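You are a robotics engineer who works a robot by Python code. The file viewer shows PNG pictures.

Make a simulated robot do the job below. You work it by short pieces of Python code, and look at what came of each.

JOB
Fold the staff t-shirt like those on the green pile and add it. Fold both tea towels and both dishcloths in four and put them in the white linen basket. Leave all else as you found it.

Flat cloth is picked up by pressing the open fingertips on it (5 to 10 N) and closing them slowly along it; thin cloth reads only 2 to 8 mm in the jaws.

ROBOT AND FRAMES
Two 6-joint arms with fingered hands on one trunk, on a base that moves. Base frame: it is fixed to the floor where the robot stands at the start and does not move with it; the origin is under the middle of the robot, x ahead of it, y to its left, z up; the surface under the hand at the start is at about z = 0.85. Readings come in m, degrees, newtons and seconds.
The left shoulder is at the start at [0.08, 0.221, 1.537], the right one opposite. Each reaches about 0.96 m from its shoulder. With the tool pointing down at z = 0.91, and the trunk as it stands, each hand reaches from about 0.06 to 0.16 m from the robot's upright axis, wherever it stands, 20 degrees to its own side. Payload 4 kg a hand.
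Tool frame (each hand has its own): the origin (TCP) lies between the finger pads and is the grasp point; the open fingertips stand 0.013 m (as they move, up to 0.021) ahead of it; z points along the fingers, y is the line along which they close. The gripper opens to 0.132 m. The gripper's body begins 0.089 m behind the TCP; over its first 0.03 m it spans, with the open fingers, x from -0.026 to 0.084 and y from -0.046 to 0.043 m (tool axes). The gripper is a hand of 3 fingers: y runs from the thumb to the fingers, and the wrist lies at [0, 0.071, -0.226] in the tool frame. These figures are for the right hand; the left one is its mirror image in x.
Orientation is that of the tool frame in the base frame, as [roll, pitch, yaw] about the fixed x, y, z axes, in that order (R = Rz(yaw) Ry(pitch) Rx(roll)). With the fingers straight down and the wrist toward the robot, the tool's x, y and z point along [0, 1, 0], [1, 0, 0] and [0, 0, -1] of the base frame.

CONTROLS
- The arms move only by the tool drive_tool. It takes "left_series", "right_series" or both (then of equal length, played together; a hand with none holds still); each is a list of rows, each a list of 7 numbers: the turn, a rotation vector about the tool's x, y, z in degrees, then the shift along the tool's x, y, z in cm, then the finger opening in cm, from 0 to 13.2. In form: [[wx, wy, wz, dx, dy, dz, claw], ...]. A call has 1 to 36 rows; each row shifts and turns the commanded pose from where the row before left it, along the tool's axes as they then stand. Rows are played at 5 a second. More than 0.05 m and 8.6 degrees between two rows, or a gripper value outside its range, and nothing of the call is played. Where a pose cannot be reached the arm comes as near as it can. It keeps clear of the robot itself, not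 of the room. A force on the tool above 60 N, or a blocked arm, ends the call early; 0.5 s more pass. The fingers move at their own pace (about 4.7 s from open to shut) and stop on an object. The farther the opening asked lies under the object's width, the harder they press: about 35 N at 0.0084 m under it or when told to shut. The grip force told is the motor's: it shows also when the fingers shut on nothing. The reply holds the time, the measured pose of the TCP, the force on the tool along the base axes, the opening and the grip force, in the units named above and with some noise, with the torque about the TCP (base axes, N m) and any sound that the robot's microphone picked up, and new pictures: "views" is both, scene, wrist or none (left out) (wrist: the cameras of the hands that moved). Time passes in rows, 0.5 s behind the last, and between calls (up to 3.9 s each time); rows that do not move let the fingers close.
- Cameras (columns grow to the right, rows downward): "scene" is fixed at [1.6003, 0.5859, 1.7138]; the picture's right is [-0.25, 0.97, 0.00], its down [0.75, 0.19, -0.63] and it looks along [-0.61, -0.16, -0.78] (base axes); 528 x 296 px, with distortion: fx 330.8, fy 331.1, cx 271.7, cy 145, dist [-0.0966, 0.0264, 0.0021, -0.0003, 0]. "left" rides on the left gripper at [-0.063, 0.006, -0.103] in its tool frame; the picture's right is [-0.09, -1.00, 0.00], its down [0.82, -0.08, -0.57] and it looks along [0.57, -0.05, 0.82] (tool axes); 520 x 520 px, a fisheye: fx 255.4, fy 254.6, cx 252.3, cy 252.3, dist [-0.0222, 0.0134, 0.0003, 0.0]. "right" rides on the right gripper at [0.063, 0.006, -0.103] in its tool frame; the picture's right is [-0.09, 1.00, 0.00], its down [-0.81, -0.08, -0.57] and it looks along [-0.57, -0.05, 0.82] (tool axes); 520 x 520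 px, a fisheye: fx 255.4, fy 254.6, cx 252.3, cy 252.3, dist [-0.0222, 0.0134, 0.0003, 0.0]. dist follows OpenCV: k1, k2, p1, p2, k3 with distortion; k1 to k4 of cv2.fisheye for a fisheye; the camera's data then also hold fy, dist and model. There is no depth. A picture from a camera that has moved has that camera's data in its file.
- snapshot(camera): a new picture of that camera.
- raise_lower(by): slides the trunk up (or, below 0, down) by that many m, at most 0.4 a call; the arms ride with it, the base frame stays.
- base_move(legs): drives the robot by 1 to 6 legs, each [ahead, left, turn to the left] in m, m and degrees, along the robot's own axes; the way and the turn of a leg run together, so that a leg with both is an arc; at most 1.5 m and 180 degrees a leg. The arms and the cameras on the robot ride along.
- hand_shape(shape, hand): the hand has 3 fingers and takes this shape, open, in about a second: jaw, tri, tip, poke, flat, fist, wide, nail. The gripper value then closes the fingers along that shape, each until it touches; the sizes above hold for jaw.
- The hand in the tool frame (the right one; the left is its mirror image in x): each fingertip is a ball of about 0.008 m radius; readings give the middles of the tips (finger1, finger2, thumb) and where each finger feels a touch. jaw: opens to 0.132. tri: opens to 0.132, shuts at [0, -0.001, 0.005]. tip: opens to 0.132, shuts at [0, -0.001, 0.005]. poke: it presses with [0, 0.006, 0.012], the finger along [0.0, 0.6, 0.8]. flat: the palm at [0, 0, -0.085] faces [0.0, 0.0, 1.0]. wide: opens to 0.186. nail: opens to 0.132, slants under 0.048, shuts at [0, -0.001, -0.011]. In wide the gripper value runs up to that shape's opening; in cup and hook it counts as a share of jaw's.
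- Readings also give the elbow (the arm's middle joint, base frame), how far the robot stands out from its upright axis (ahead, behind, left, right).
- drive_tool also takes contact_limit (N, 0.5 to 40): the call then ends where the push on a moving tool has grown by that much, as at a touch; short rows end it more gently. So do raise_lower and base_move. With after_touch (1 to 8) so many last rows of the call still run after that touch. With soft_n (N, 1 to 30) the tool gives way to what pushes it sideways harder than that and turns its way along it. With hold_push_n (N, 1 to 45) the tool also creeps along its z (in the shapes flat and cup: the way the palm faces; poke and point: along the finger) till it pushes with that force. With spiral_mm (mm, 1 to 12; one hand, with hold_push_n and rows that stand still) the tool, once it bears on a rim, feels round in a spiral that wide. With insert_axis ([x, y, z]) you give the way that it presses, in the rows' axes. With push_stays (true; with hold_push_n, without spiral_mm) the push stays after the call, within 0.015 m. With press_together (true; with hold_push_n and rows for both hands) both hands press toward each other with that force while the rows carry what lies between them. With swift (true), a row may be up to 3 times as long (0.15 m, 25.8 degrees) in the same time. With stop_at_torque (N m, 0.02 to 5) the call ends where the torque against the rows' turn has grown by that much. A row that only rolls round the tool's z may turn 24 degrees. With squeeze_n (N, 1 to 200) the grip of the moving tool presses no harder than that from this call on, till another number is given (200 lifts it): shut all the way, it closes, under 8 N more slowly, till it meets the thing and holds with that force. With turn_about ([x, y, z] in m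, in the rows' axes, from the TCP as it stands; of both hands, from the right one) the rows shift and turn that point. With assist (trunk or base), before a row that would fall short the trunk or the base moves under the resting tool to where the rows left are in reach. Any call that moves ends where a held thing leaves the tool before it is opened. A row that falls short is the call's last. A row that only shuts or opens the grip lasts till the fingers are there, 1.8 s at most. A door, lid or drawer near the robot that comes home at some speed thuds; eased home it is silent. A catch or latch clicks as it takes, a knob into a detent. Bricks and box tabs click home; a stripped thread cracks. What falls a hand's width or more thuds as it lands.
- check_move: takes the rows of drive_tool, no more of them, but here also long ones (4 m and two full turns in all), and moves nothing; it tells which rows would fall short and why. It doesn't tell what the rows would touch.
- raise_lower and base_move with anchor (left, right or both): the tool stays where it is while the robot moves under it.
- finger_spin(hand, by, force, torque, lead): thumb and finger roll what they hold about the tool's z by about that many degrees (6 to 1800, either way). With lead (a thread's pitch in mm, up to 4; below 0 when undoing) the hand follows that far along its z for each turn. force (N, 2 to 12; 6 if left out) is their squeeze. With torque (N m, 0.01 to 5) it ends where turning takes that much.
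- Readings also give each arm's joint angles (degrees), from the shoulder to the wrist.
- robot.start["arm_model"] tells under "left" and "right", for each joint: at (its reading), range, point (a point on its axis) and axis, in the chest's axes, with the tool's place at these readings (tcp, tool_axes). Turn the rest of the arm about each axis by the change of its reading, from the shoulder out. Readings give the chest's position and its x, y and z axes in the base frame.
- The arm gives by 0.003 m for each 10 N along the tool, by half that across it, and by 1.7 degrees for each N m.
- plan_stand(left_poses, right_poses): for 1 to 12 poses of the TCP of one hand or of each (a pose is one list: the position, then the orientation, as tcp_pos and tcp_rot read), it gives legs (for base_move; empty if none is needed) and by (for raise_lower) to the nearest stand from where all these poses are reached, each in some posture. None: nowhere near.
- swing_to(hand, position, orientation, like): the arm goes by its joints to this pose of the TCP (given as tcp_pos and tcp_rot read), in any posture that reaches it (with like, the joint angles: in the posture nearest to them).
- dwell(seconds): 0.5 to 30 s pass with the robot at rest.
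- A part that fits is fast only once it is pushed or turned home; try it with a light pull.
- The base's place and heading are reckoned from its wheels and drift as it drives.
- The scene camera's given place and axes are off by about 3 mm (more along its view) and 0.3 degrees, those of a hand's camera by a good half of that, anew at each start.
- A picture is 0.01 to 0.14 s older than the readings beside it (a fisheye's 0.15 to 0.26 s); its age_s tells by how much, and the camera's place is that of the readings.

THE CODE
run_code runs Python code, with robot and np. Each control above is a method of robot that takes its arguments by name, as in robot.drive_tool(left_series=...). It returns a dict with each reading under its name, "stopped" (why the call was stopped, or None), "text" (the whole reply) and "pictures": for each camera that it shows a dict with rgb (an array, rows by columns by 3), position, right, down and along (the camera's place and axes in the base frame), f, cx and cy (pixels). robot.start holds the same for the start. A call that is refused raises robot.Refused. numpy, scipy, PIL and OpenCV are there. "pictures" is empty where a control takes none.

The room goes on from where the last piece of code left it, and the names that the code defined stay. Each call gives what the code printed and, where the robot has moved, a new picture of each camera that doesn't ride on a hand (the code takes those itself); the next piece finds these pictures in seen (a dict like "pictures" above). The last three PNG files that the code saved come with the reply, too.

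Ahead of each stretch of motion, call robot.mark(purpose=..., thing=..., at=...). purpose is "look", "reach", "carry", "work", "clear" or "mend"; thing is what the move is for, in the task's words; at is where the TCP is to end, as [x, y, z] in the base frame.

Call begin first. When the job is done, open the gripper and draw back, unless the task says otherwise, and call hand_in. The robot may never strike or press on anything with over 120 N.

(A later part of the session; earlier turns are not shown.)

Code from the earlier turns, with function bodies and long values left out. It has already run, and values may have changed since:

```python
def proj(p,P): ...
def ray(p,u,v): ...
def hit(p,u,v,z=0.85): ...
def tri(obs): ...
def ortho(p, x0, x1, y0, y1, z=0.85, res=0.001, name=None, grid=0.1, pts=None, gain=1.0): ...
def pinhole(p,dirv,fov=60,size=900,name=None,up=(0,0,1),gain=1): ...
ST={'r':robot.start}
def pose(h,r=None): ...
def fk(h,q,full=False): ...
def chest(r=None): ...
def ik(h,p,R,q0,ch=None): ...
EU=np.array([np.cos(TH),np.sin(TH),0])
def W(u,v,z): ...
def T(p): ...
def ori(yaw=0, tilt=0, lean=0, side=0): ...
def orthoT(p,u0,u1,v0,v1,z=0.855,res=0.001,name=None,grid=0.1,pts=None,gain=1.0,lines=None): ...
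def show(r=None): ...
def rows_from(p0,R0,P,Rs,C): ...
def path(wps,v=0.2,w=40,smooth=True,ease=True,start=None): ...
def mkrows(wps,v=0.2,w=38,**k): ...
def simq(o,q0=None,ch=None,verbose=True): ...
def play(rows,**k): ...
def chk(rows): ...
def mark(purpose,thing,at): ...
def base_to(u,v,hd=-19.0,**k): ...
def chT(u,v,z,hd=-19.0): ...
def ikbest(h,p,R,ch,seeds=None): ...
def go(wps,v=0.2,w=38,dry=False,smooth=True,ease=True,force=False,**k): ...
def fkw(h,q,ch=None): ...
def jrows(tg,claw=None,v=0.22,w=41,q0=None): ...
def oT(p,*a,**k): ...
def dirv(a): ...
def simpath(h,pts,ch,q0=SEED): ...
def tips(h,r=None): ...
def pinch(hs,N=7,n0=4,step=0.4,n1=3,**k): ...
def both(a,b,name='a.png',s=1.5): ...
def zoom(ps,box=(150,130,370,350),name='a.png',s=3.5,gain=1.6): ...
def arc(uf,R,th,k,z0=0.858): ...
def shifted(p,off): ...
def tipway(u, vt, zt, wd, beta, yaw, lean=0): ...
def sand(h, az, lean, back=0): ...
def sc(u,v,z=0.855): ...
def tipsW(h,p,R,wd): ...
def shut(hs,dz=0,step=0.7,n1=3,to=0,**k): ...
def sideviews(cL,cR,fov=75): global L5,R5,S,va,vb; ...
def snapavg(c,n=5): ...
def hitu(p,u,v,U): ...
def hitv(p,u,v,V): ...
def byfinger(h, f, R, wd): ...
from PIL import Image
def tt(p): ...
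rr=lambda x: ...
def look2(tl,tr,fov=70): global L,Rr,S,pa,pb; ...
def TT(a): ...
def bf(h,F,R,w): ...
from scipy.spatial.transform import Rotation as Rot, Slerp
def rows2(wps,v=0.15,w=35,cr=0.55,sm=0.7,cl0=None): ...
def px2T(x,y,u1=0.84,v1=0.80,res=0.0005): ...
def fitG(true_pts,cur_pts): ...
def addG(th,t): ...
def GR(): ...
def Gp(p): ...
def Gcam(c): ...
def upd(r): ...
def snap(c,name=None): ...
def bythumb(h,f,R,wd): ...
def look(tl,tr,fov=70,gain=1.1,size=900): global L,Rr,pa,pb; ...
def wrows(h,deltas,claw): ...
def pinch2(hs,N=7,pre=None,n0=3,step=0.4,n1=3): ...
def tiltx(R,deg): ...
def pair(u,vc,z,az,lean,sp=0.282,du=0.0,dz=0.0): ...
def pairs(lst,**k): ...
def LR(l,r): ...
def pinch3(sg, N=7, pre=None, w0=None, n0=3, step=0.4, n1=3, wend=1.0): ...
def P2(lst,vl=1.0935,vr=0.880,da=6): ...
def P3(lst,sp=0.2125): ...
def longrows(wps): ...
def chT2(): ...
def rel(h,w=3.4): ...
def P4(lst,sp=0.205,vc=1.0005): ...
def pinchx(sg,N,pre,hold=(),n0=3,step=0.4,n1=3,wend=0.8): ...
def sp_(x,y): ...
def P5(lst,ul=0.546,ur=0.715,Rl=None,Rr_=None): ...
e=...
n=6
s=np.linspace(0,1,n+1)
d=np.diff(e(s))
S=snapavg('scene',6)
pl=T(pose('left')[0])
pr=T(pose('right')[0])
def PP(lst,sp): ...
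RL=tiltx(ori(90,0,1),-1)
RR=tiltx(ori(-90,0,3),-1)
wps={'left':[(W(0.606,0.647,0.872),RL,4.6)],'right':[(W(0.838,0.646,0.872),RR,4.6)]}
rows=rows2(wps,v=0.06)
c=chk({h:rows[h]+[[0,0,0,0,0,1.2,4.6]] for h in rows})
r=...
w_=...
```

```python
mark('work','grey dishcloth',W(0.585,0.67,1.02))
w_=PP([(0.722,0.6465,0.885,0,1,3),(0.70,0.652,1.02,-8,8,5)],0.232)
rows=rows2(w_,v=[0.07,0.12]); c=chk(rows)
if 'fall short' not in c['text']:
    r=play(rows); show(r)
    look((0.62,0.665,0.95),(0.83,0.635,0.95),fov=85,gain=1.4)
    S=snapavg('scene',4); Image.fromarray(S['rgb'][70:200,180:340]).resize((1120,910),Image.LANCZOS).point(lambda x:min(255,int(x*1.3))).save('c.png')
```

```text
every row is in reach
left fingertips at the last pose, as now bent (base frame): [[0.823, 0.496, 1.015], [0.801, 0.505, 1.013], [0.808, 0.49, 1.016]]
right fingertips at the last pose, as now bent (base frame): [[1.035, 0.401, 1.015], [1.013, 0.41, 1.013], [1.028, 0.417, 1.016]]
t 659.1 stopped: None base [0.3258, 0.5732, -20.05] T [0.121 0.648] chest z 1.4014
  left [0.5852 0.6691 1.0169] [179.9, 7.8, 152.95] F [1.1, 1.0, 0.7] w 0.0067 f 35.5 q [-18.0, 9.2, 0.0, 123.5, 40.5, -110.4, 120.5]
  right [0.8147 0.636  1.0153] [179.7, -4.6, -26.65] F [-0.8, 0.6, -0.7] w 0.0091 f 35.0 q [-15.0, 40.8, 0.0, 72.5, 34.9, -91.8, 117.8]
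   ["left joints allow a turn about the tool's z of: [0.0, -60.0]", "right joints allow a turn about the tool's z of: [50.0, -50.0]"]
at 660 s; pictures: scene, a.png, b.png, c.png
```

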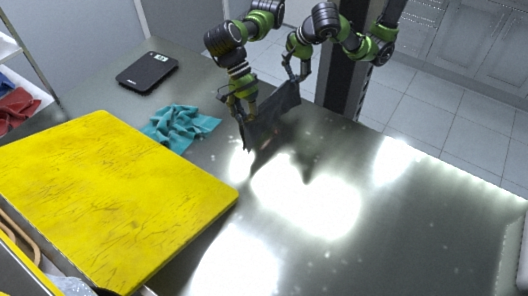

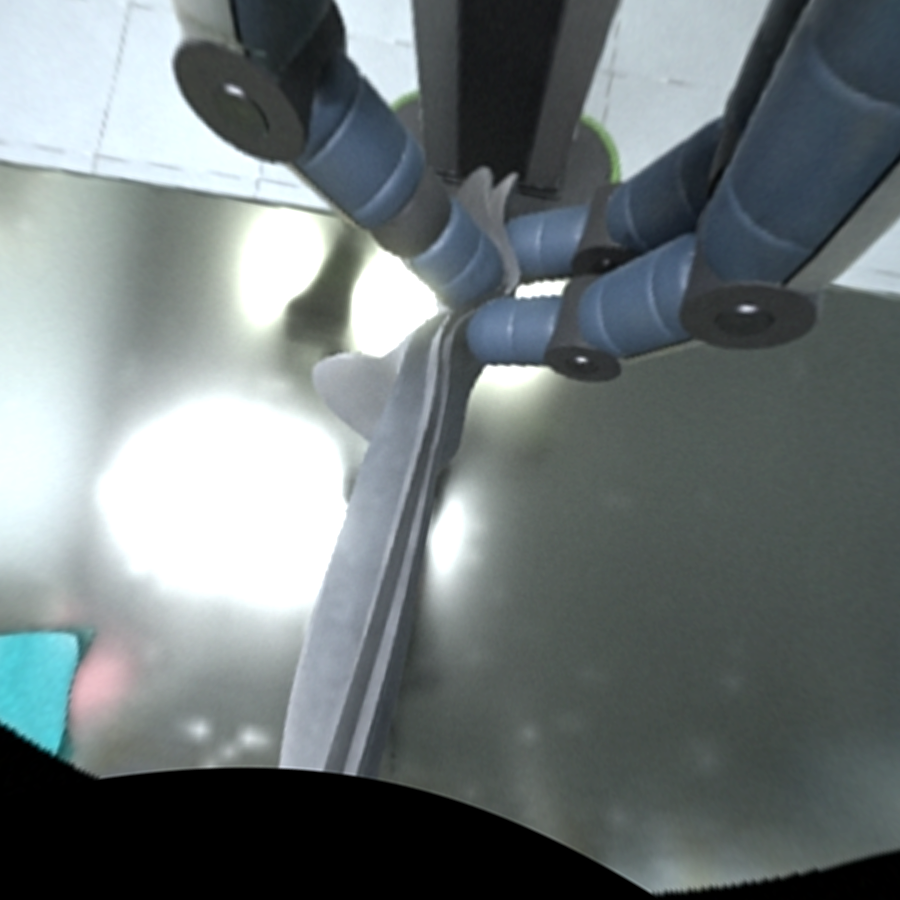

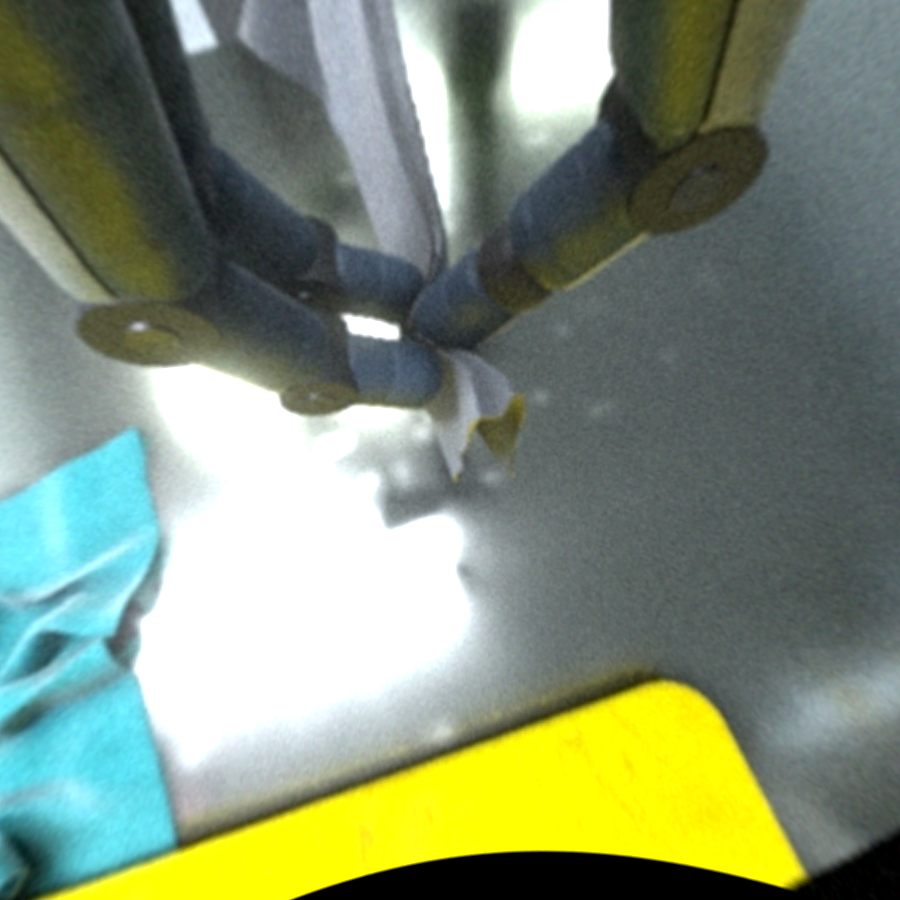

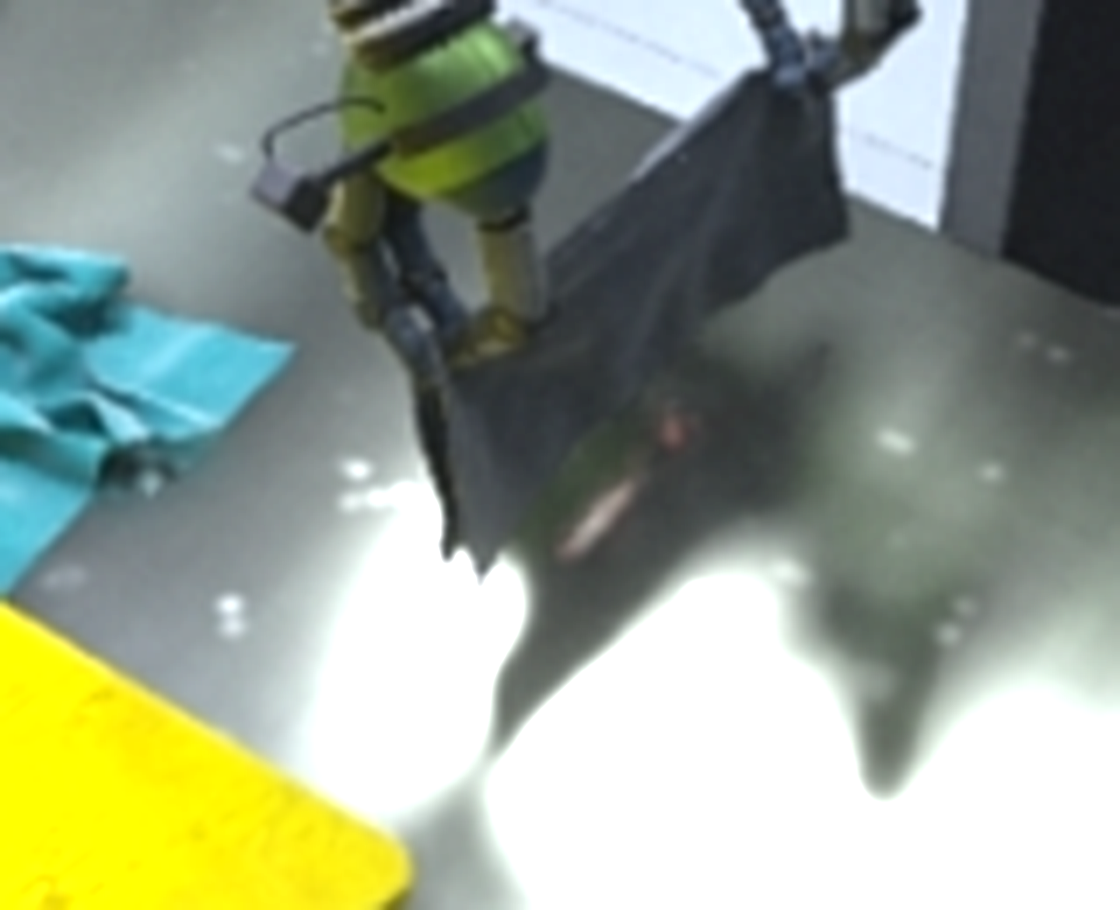

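```python
mark('work','grey dishcloth',W(0.605,0.866,0.875))
w_=PP([(0.695,0.685,0.988,-13,12,8),(0.70,0.745,0.955,-17,13,10),(0.708,0.80,0.903,-18,13,11),(0.715,0.832,0.877,-18,13,12)],0.232)
rows=rows2(w_,v=[0.09,0.10,0.10,0.07]); c=chk(rows)
if 'fall short' not in c['text']:
    r=play(rows); show(r)
    L=snap('left'); Rr=snap('right'); both(L,Rr,'a.png')
    S=snapavg('scene',4); orthoT(S,0.5,0.95,0.55,0.95,z=0.855,res=0.0005,name='b.png',gain=1.15,grid=0.05);
```

```text
every row is in reach
left fingertips at the last pose, as now bent (base frame): [[0.888, 0.683, 0.876], [0.868, 0.695, 0.871], [0.871, 0.679, 0.875]]
right fingertips at the last pose, as now bent (base frame): [[1.081, 0.554, 0.878], [1.061, 0.566, 0.873], [1.077, 0.57, 0.877]]
t 663.4 stopped: None base [0.3259, 0.5732, -20.05] T [0.122 0.648] chest z 1.4014
  left [0.6055 0.8676 0.8762] [-179.7, 13.3, 142.95] F [1.2, 0.3, 1.1] w 0.0067 f 35.1 q [14.1, 0.5, 0.0, 107.6, 44.8, -113.8, 70.7]
  right [0.8268 0.7975 0.8767] [179.9, -12.5, -37.05] F [-1.4, 1.8, -0.2] w 0.0091 f 34.9 q [-31.0, 49.4, 0.0, 32.2, 25.2, -46.2, 121.5]
   ["left joints allow a turn about the tool's z of: [0.0, -100.0]", "right joints allow a turn about the tool's z of: [30.0, -10.0]"]
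at 663 s; pictures: scene, a.png, b.png
```

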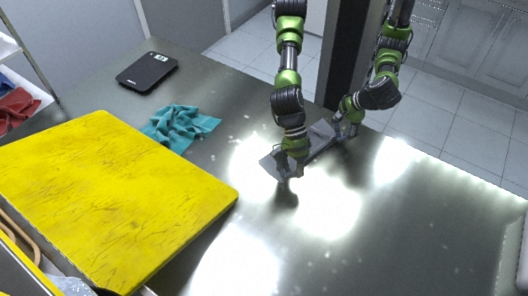

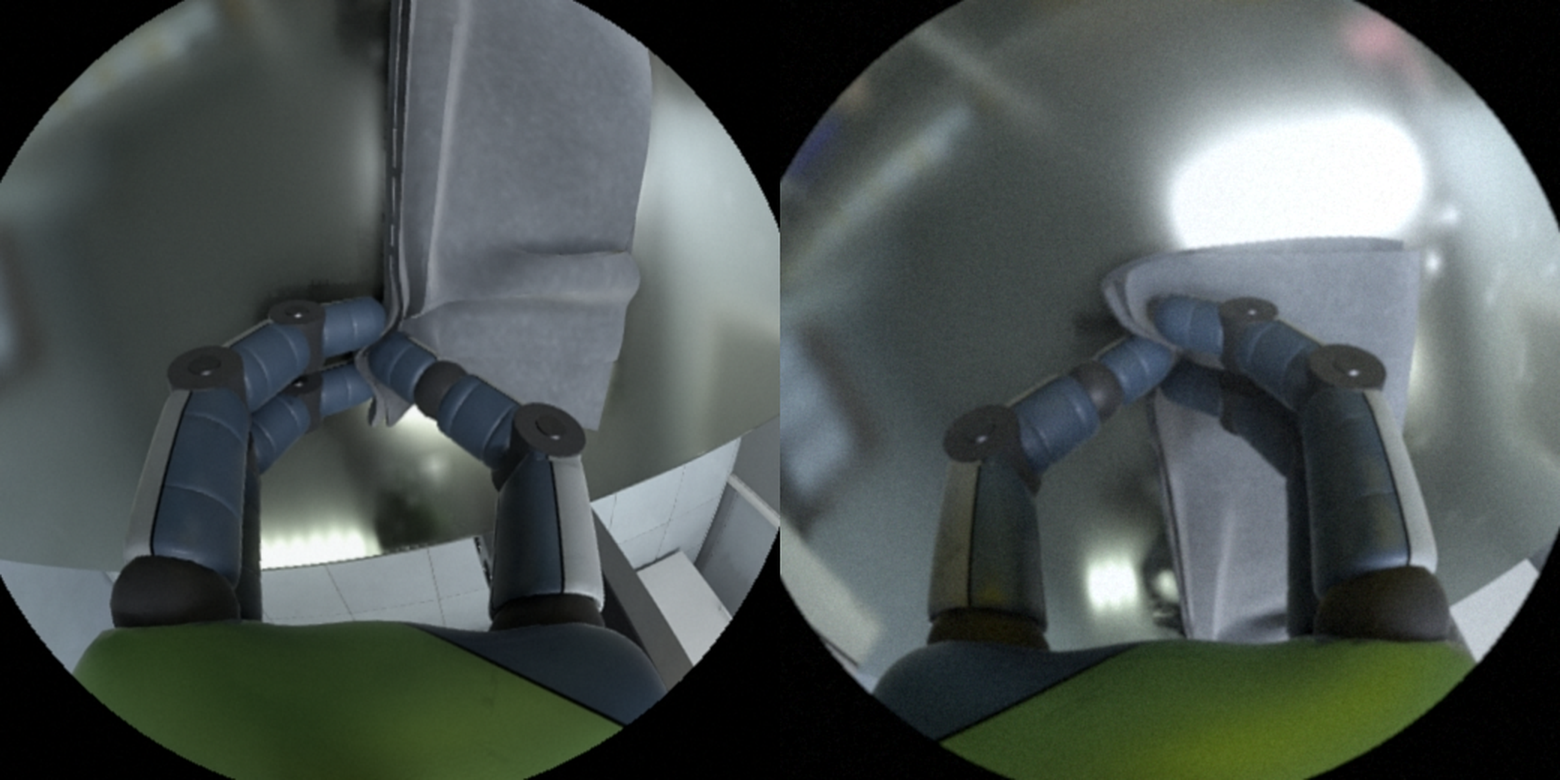

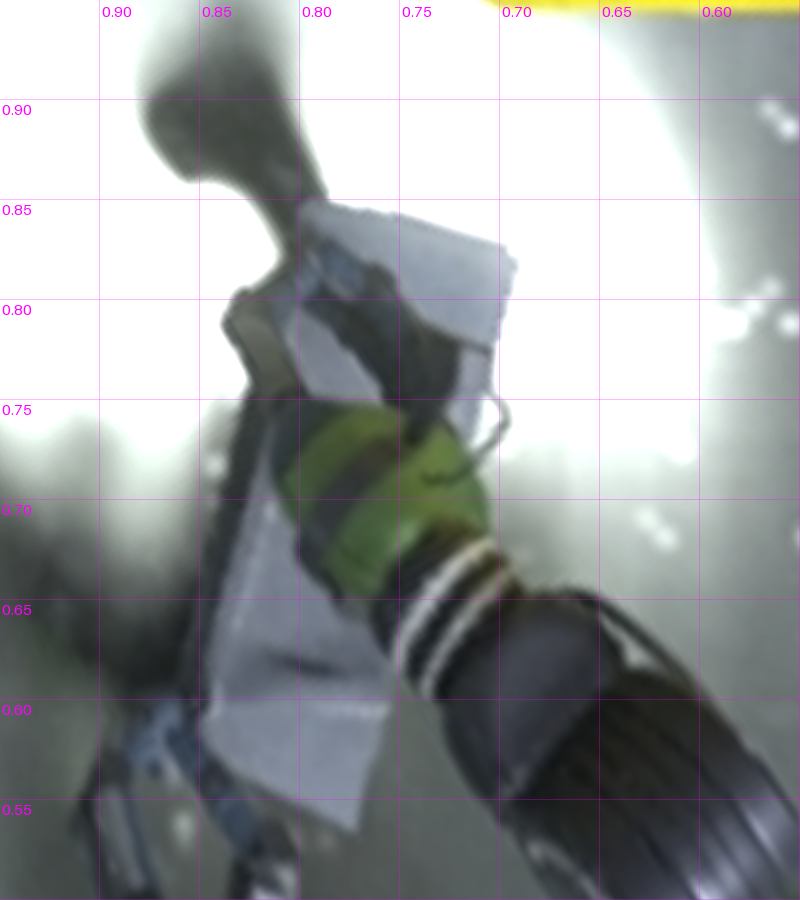

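```python
mark('reach','grey dishcloth',W(0.70,0.775,0.93))
nn=np.array([0.309,0.951,0]); pl=T(pose('left')[0]); pr=T(pose('right')[0]); Ql=pose('left')[1]; Qr=pose('right')[1]
Q18=Rot.from_euler('z',-18,degrees=True)
wps={'left':[(W(*(pl+0.010*nn)),Q18*ori(90,0,15),2.8),(W(*(pl+0.012*nn+[0,0,0.022])),Q18*ori(97,0,15),3.6),(W(0.64,0.85,0.94),ori(115,0,8),5.7),(W(0.70,0.775,0.935),ori(161),5.7)],
     'right':[(W(*(pr+0.008*nn)),Q18*ori(-90,0,14),2.8),(W(*(pr+0.008*nn+[0,0,0.025])),Q18*ori(-90,0,14),3.0),(W(0.79,0.66,0.97),ori(-115,0,8),3.0),(W(0.68,0.50,1.02),ori(-130),3.0)]}
rows=rows2(wps,v=[0.04,0.07,0.18,0.18]); c=chk(rows)
if 'fall short' not in c['text']:
    r=play(rows); show(r)
    L=snapavg('left',3); Rr=snapavg('right',3); S=snapavg('scene',4)
    orthoT(L,0.5,0.92,0.60,0.95,z=0.856,res=0.0005,name='a.png',gain=1.3,grid=0.05)
    orthoT(Rr,0.5,0.92,0.60,0.95,z=0.856,res=0.0005,name='b.png',gain=1.15,grid=0.05)
    orthoT(S,0.5,0.92,0.60,0.95,z=0.856,res=0.0005,name='c.png',gain=1.15,grid=0.05)
```

```text
every row is in reach
left fingertips at the last pose, as now bent (base frame): [[0.946, 0.585, 0.932], [0.934, 0.565, 0.932], [0.95, 0.569, 0.934]]
right fingertips at the last pose, as now bent (base frame): [[0.865, 0.295, 1.017], [0.851, 0.314, 1.017], [0.868, 0.312, 1.019]]
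t 668.1 stopped: None base [0.3258, 0.5732, -20.05] T [0.121 0.648] chest z 1.4014
  left [0.6996 0.7742 0.935 ] [179.8, 0.3, -127.75] F [1.2, 1.4, -0.9] w 0.0559 f 0.0 q [-8.3, 10.7, 0.0, 106.4, 5.9, -77.6, 171.3]
  right [0.6789 0.4981 1.0196] [-179.8, 0.2, -59.05] F [-0.2, 0.4, -0.3] w 0.0298 f 0.0 q [-3.6, 17.1, 0.0, 113.2, 28.9, -99.2, 145.4]
   ["left joints allow a turn about the tool's z of: [80.0, 0.0]", "right joints allow a turn about the tool's z of: [30.0, -30.0]"]
at 668 s; pictures: scene, a.png, b.png, c.png
```

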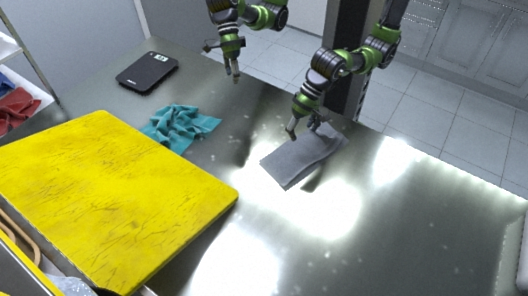

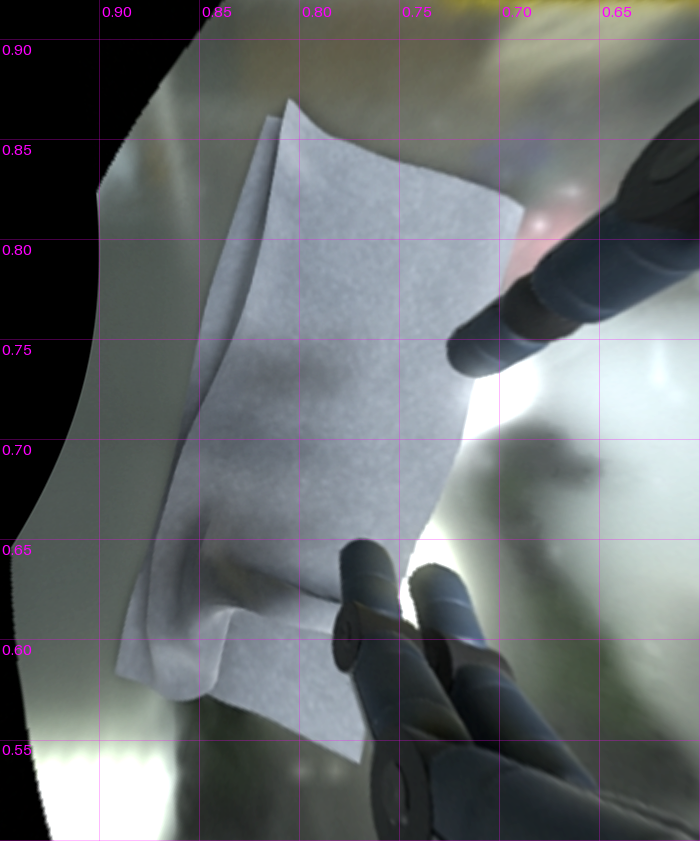

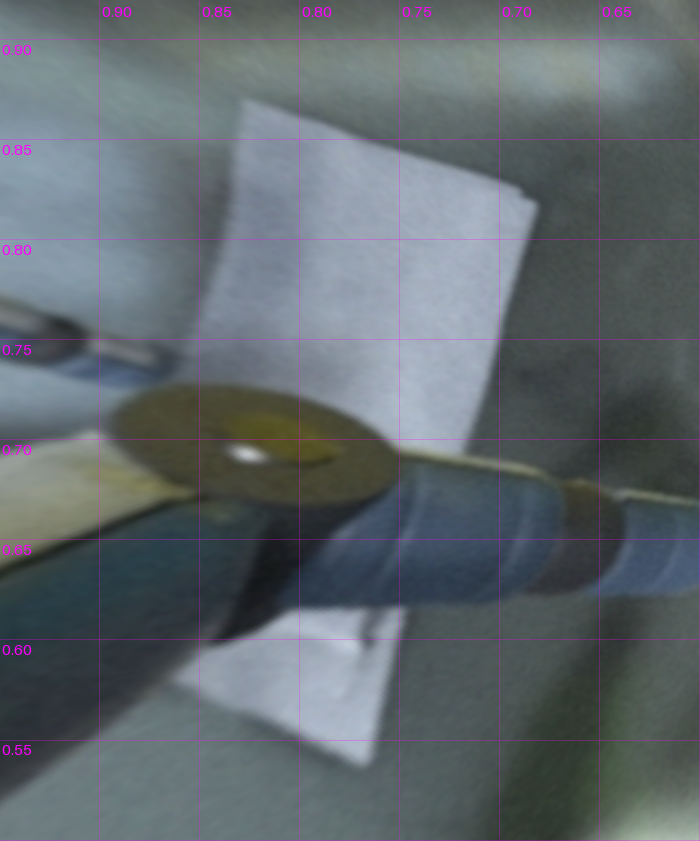

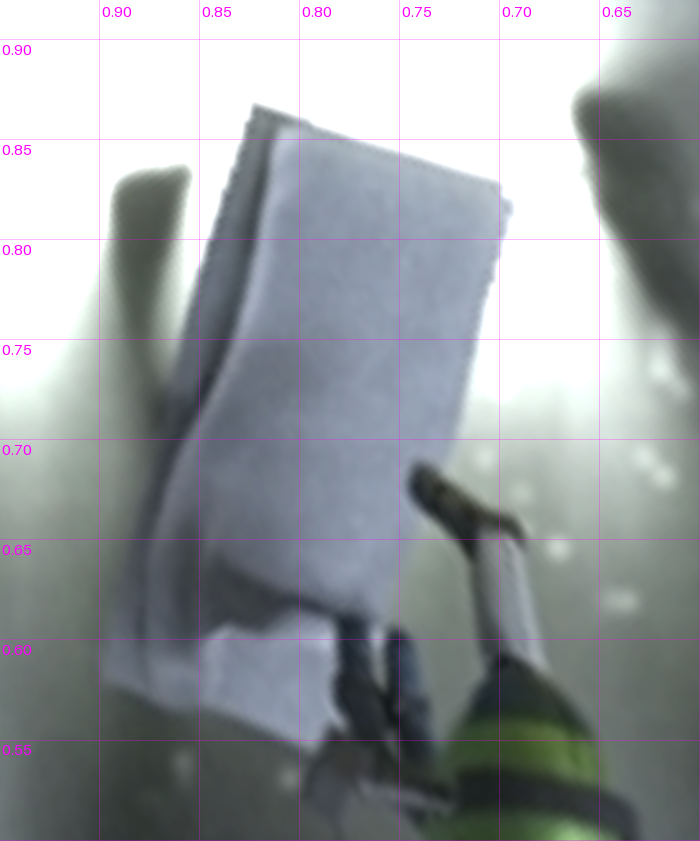

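```python
RL=tiltx(ori(163.5),-1)
wps={'left':[(W(0.7015,0.792,0.895),tiltx(ori(162.5),-1),5.7),(W(0.7015,0.794,0.875),RL,5.7)]}
rows=rows2(wps,v=[0.12,0.06]); c=chk(rows)
if 'fall short' not in c['text']:
    r=play(rows); show(r); print(np.round(tips('left'),3))
    r=pinch3({'left':0},N=8,pre={'left':(0,0,-0.005)})
    look((0.70,0.80,0.86),(0.70,0.79,0.86),fov=65,gain=1.3)
```

```text
every row is in reach
left fingertips at the last pose, as now bent (base frame): [[0.926, 0.619, 0.87], [0.914, 0.598, 0.87], [0.984, 0.572, 0.87]]
t 669.6 stopped: None base [0.3259, 0.5732, -20.05] T [0.122 0.648] chest z 1.4014
  left [0.7013 0.7937 0.8747] [178.9, -0.1, -125.55] F [0.8, 1.0, -0.7] w 0.0559 f 0.0 q [-5.9, 8.6, 0.0, 98.9, 6.5, -69.0, 170.2]
  right [0.6791 0.4983 1.0196] [-179.9, 0.2, -59.05] F [0.1, 0.4, -0.4] w 0.0298 f 0.0 q [-3.7, 17.1, 0.0, 113.1, 28.9, -99.2, 145.3]
   ["left joints allow a turn about the tool's z of: [100.0, 0.0]"]
[[0.67  0.815 0.87 ]
 [0.663 0.792 0.871]
 [0.737 0.783 0.871]]
t 678.4 stopped: None base [0.3259, 0.5732, -20.05] T [0.122 0.648] chest z 1.4014
  left [0.702  0.7935 0.8625] [179.0, 0.0, -125.55] F [0.6, 1.9, 8.9] w 0.0125 f 35.2 q [-5.9, 8.3, 0.0, 97.1, 6.5, -66.8, 169.9]
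  right [0.679  0.4979 1.0196] [-179.8, 0.2, -59.05] F [0.0, -0.1, -0.2] w 0.0298 f 0.1 q [-3.6, 17.2, 0.0, 112.9, 28.9, -99.2, 145.3]
   ['left_mean force: [0.73, 1.4, 7.69]', 'right_mean force: [-0.23, 0.07, -0.43]', "left joints allow a turn about the tool's z of: [100.0, 0.0]"]
at 679 s; pictures: scene, a.png, b.png
```

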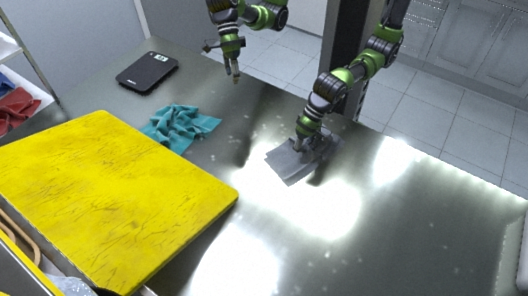

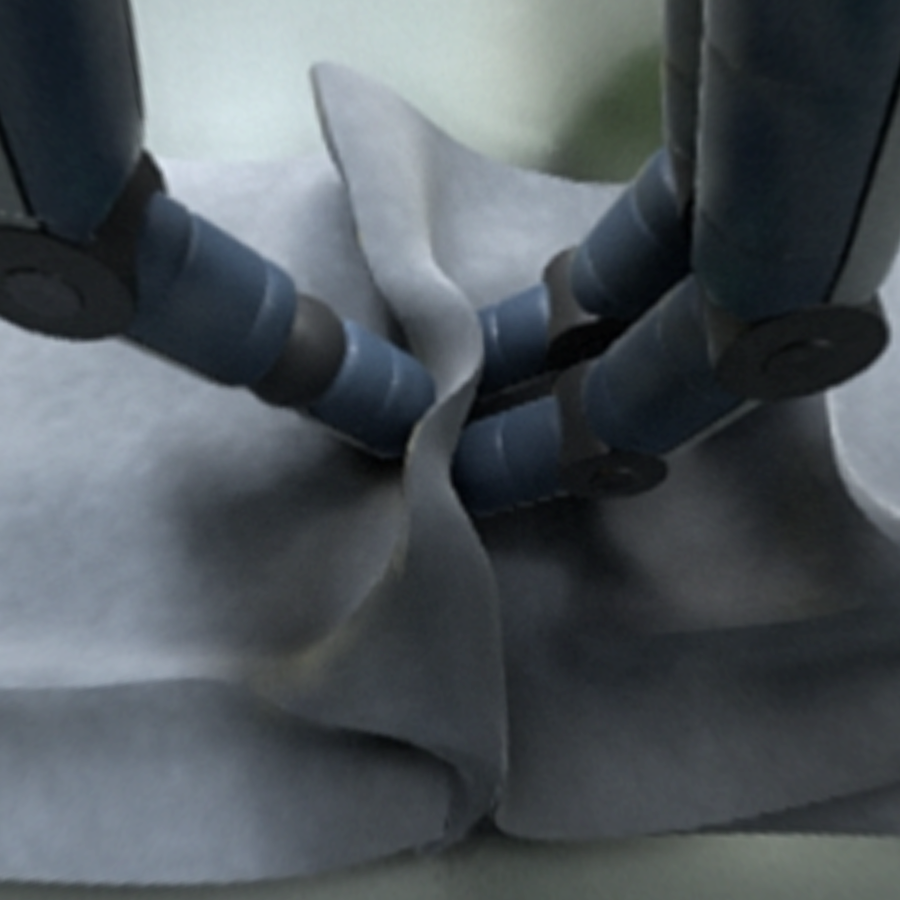

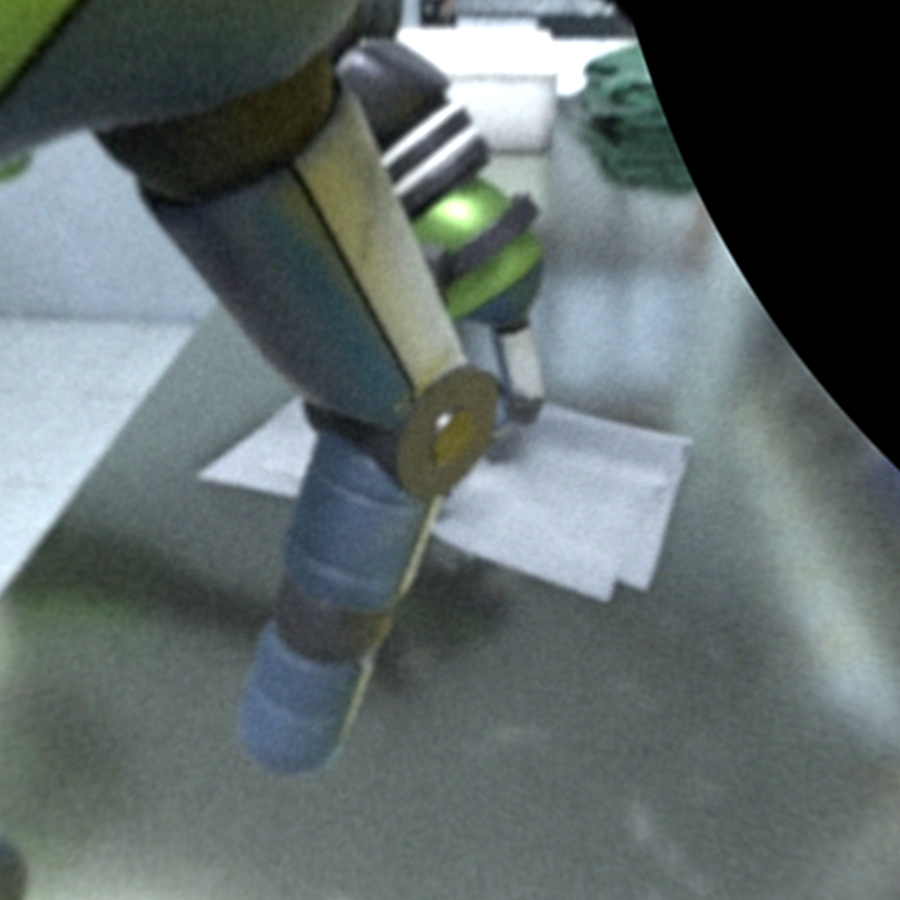

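```python
mark('work','grey dishcloth',W(0.69,0.79,1.03))
wps={'left':[(W(0.702,0.7935,0.89),ori(162),0),(W(0.70,0.793,0.96),ori(158),0),(W(0.695,0.79,1.035),ori(152),0)]}
rows=rows2(wps,v=[0.07,0.11,0.11]); c=chk(rows)
if 'fall short' not in c['text']:
    r=play(rows); show(r)
    look((0.70,0.79,0.95),(0.695,0.79,0.95),fov=60,gain=1.4)
    S=snapavg('scene',6); pc=pinhole(S,W(0.695,0.79,0.95)-np.array(S['position']),fov=16,size=900,name='c.png',gain=1.3)
```

```text
every row is in reach
left fingertips at the last pose, as now bent (base frame): [[0.944, 0.605, 1.027], [0.929, 0.586, 1.028], [0.949, 0.584, 1.029]]
t 681.0 stopped: None base [0.3259, 0.5732, -20.05] T [0.122 0.648] chest z 1.4014
  left [0.6936 0.7908 1.0304] [-179.7, 0.1, -136.95] F [1.2, 1.1, -1.2] w 0.0122 f 35.4 q [-4.5, 16.7, 0.0, 116.0, 14.2, -94.3, 163.6]
  right [0.6793 0.498  1.0194] [-179.9, 0.2, -59.05] F [-0.1, 0.1, -0.8] w 0.0298 f 0.3 q [-3.6, 17.2, 0.0, 113.1, 28.9, -99.2, 145.3]
   ["left joints allow a turn about the tool's z of: [50.0, -10.0]"]
at 683 s; pictures: scene, a.png, b.png, c.png
```

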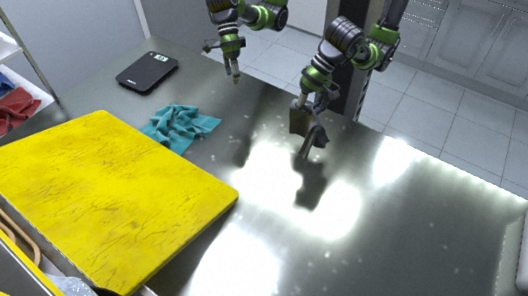

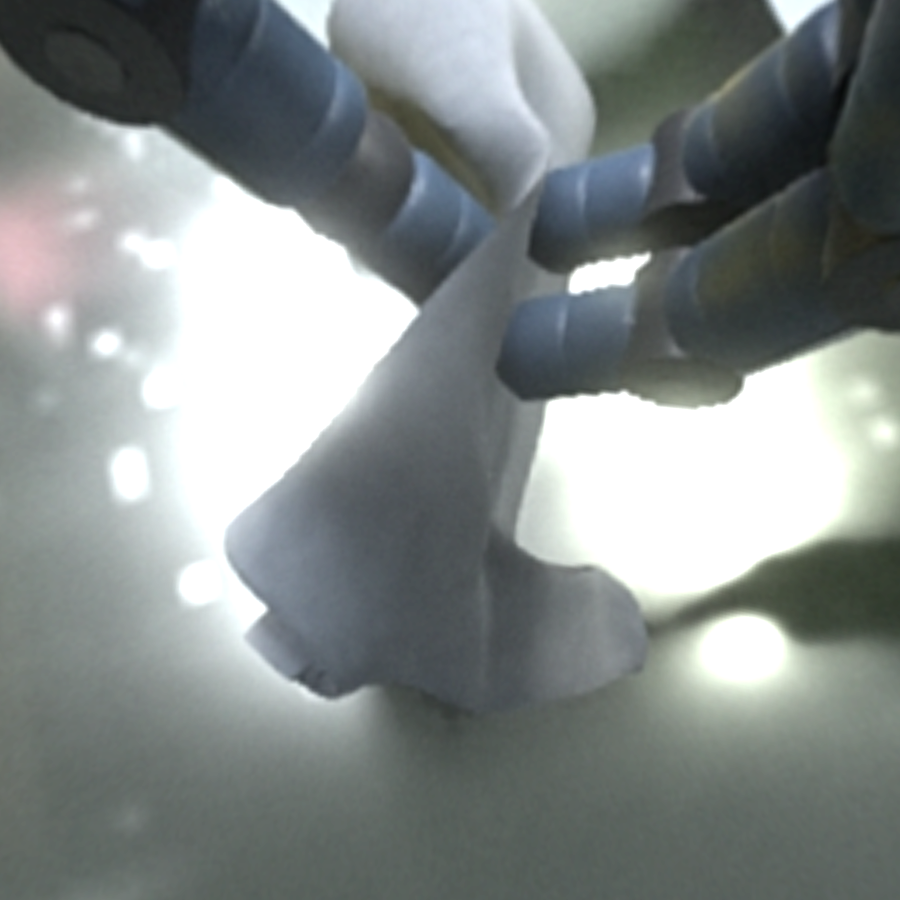

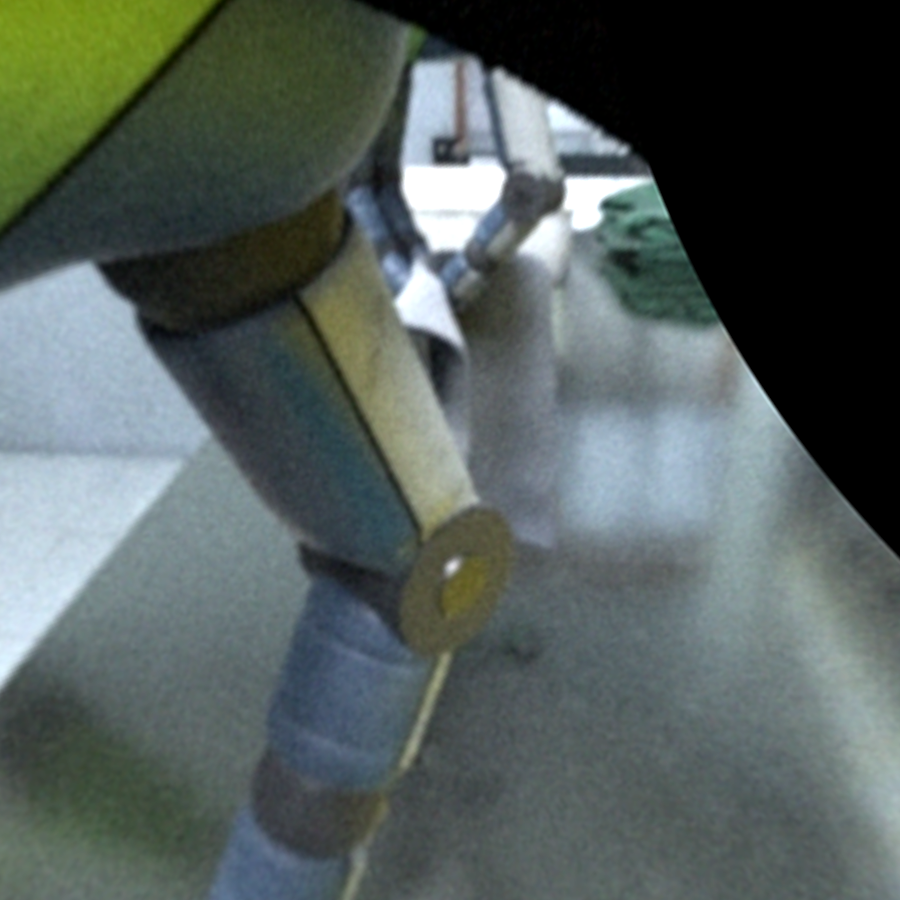

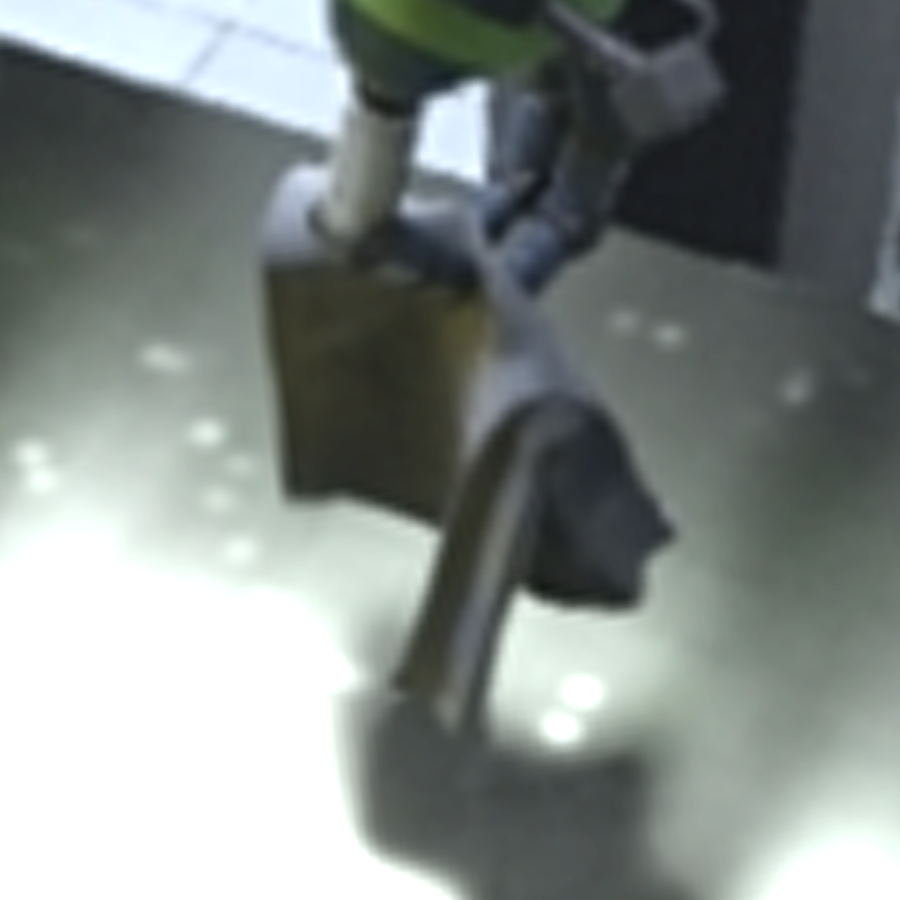

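```python
ch=chT(0.05,1.57,1.401)
path=[(W(0.64,1.72,1.135),ori(105,0,18)),(W(0.64,1.715,1.03),ori(97,0,8)),(W(0.64,1.66,1.0),ori(93,0,4)),(W(0.64,1.595,0.945),ori(90)),(W(0.64,1.54,0.892),ori(90))]
simpath('left',path,ch,np.array(ST['r']['left_joint angles'],float))
mark('carry','grey dishcloth',W(0.71,0.798,1.135))
wps={'left':[(W(0.712,0.798,1.135),ori(107,0,18),0)],'right':[(W(0.68,0.42,1.06),ori(-130),2.0)]}
rows=rows2(wps,v=0.12,w=28); c=chk(rows)
if 'fall short' not in c['text']:
    r=play(rows); show(r)
    S=snapavg('scene',3); pc=pinhole(S,W(0.712,0.798,1.06)-np.array(S['position']),fov=18,size=900,name='c.png',gain=1.5)
    L=snap('left'); pa=pinhole(L,W(0.712,0.798,1.05)-np.array(L['position']),fov=70,size=800,name='a.png',gain=1.4,up=EU)
```

```text
left [0.64, 1.72, 1.135] [0, 27, 0, 119, 41, -109, 126] 0.0
   left [0.64, 1.715, 1.03] [-1, 23, 0, 105, 42, -108, 115] 0.0
   left [0.64, 1.66, 1.0] [-7, 24, 0, 98, 41, -105, 116] 0.0
   left [0.64, 1.595, 0.945] [-14, 26, 0, 85, 39, -98, 114] 0.0
   left [0.64, 1.54, 0.892] [-19, 27, 0, 75, 37, -87, 112] 0.0
every row is in reach
left fingertips at the last pose, as now bent (base frame): [[0.975, 0.602, 1.135], [0.952, 0.6, 1.129], [0.964, 0.585, 1.135]]
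right fingertips at the last pose, as now bent (base frame): [[0.835, 0.209, 1.055], [0.821, 0.228, 1.055], [0.866, 0.247, 1.056]]
t 685.9 stopped: None base [0.3259, 0.5732, -20.05] T [0.122 0.648] chest z 1.4014
  left [0.7128 0.7975 1.1354] [-174.8, 16.9, 178.55] F [1.0, 1.4, -0.4] w 0.0122 f 35.3 q [1.1, 25.5, 0.0, 121.5, 40.8, -109.8, 127.9]
  right [0.6804 0.42   1.0603] [-179.8, 0.2, -58.95] F [-0.2, 0.4, -0.5] w 0.0204 f 0.0 q [6.6, 21.5, 0.0, 114.7, 35.2, -108.2, 142.0]
   ["left joints allow a turn about the tool's z of: [10.0, -50.0]", "right joints allow a turn about the tool's z of: [40.0, -10.0]"]
at 686 s; pictures: scene, c.png, a.png
```

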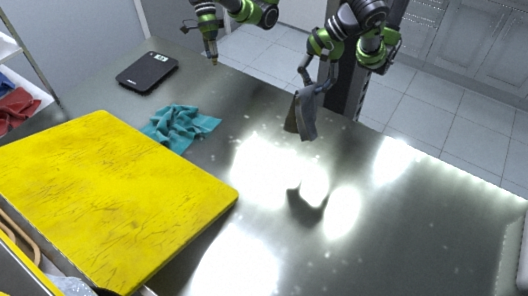

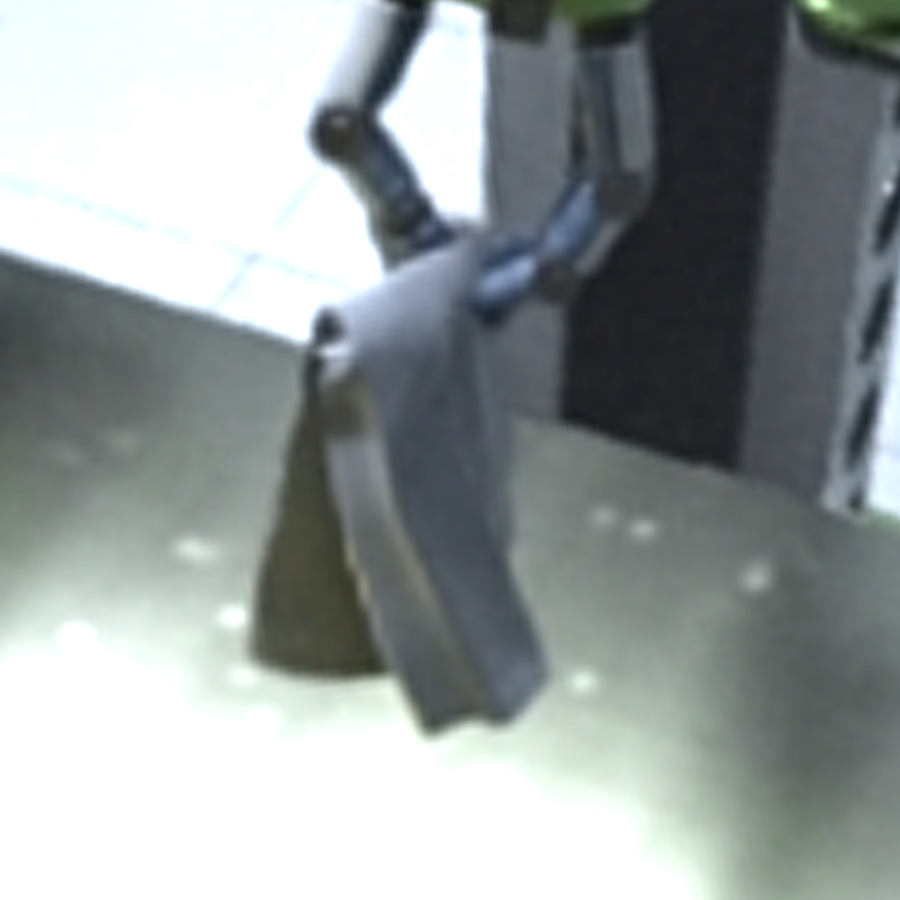

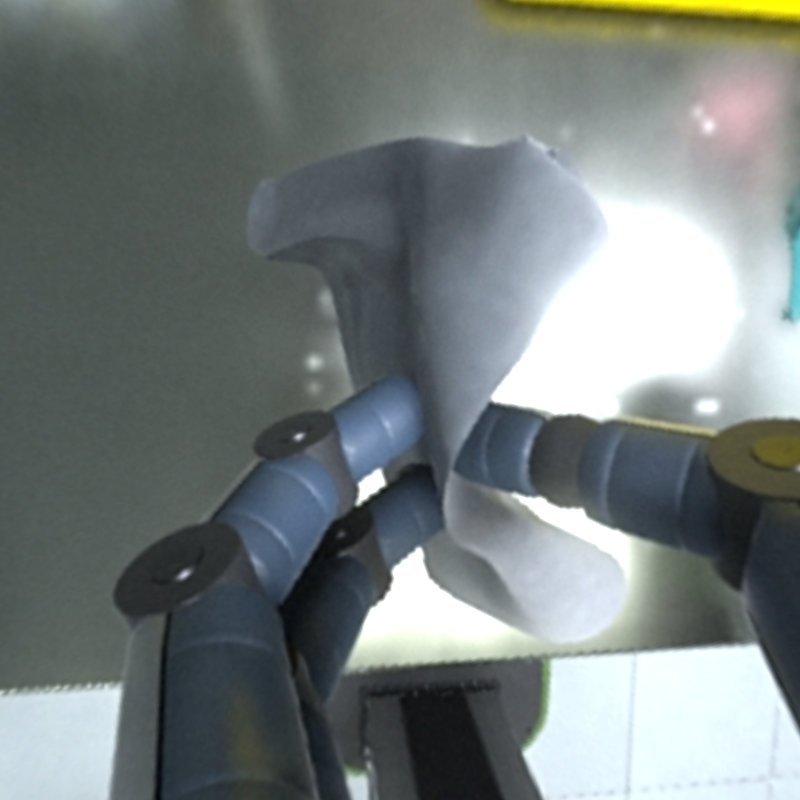

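```python
ch=chT(0.07,1.28,1.401)
path=[(W(0.72,1.575,1.125),ori(168,0,8)),(W(0.72,1.575,1.04),ori(174)),(W(0.655,1.575,0.985),ori(175)),(W(0.60,1.575,0.935),ori(175)),(W(0.562,1.575,0.893),ori(175))]
simpath('left',path,ch,np.array(ST['r']['left_joint angles'],float))
mark('carry','grey dishcloth',W(0.66,1.43,1.135))
r=base_to(0.07,1.275)
L=snapavg('left',2); Rr=snapavg('right',2); both(L,Rr,'a.png')
orthoT(L,0.42,0.86,1.40,1.90,z=0.95,res=0.0006,gain=1.1,grid=0.05,name='b.png');
```

```text
left [0.72, 1.575, 1.125] [11, 32, 0, 107, 15, -93, 164] 0.0
   left [0.72, 1.575, 1.04] [9, 29, 0, 98, 10, -88, 168] 0.0
   left [0.655, 1.575, 0.985] [10, 16, 0, 107, 10, -85, 167] 0.0
   left [0.6, 1.575, 0.935] [12, 5, 0, 113, 11, -80, 165] 0.0
   left [0.562, 1.575, 0.893] [13, -2, 0, 114, 12, -74, 163] 0.0
t 690.2 stopped: None base [0.4805, 1.1777, -18.55] T [0.071 1.27 ] chest z 1.4014
  left [0.6553 1.4394 1.135 ] [-174.8, 16.9, -179.75] F [0.7, 0.8, -0.3] w 0.0122 f 35.0 q [1.1, 25.4, 0.0, 121.5, 40.8, -109.8, 127.9]
  right [0.634  1.061  1.0599] [-179.9, -0.1, -57.35] F [-0.8, -0.4, -0.4] w 0.0204 f 0.0 q [6.5, 21.4, 0.0, 114.9, 34.8, -108.2, 141.9]
at 691 s; pictures: scene, a.png, b.png
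```

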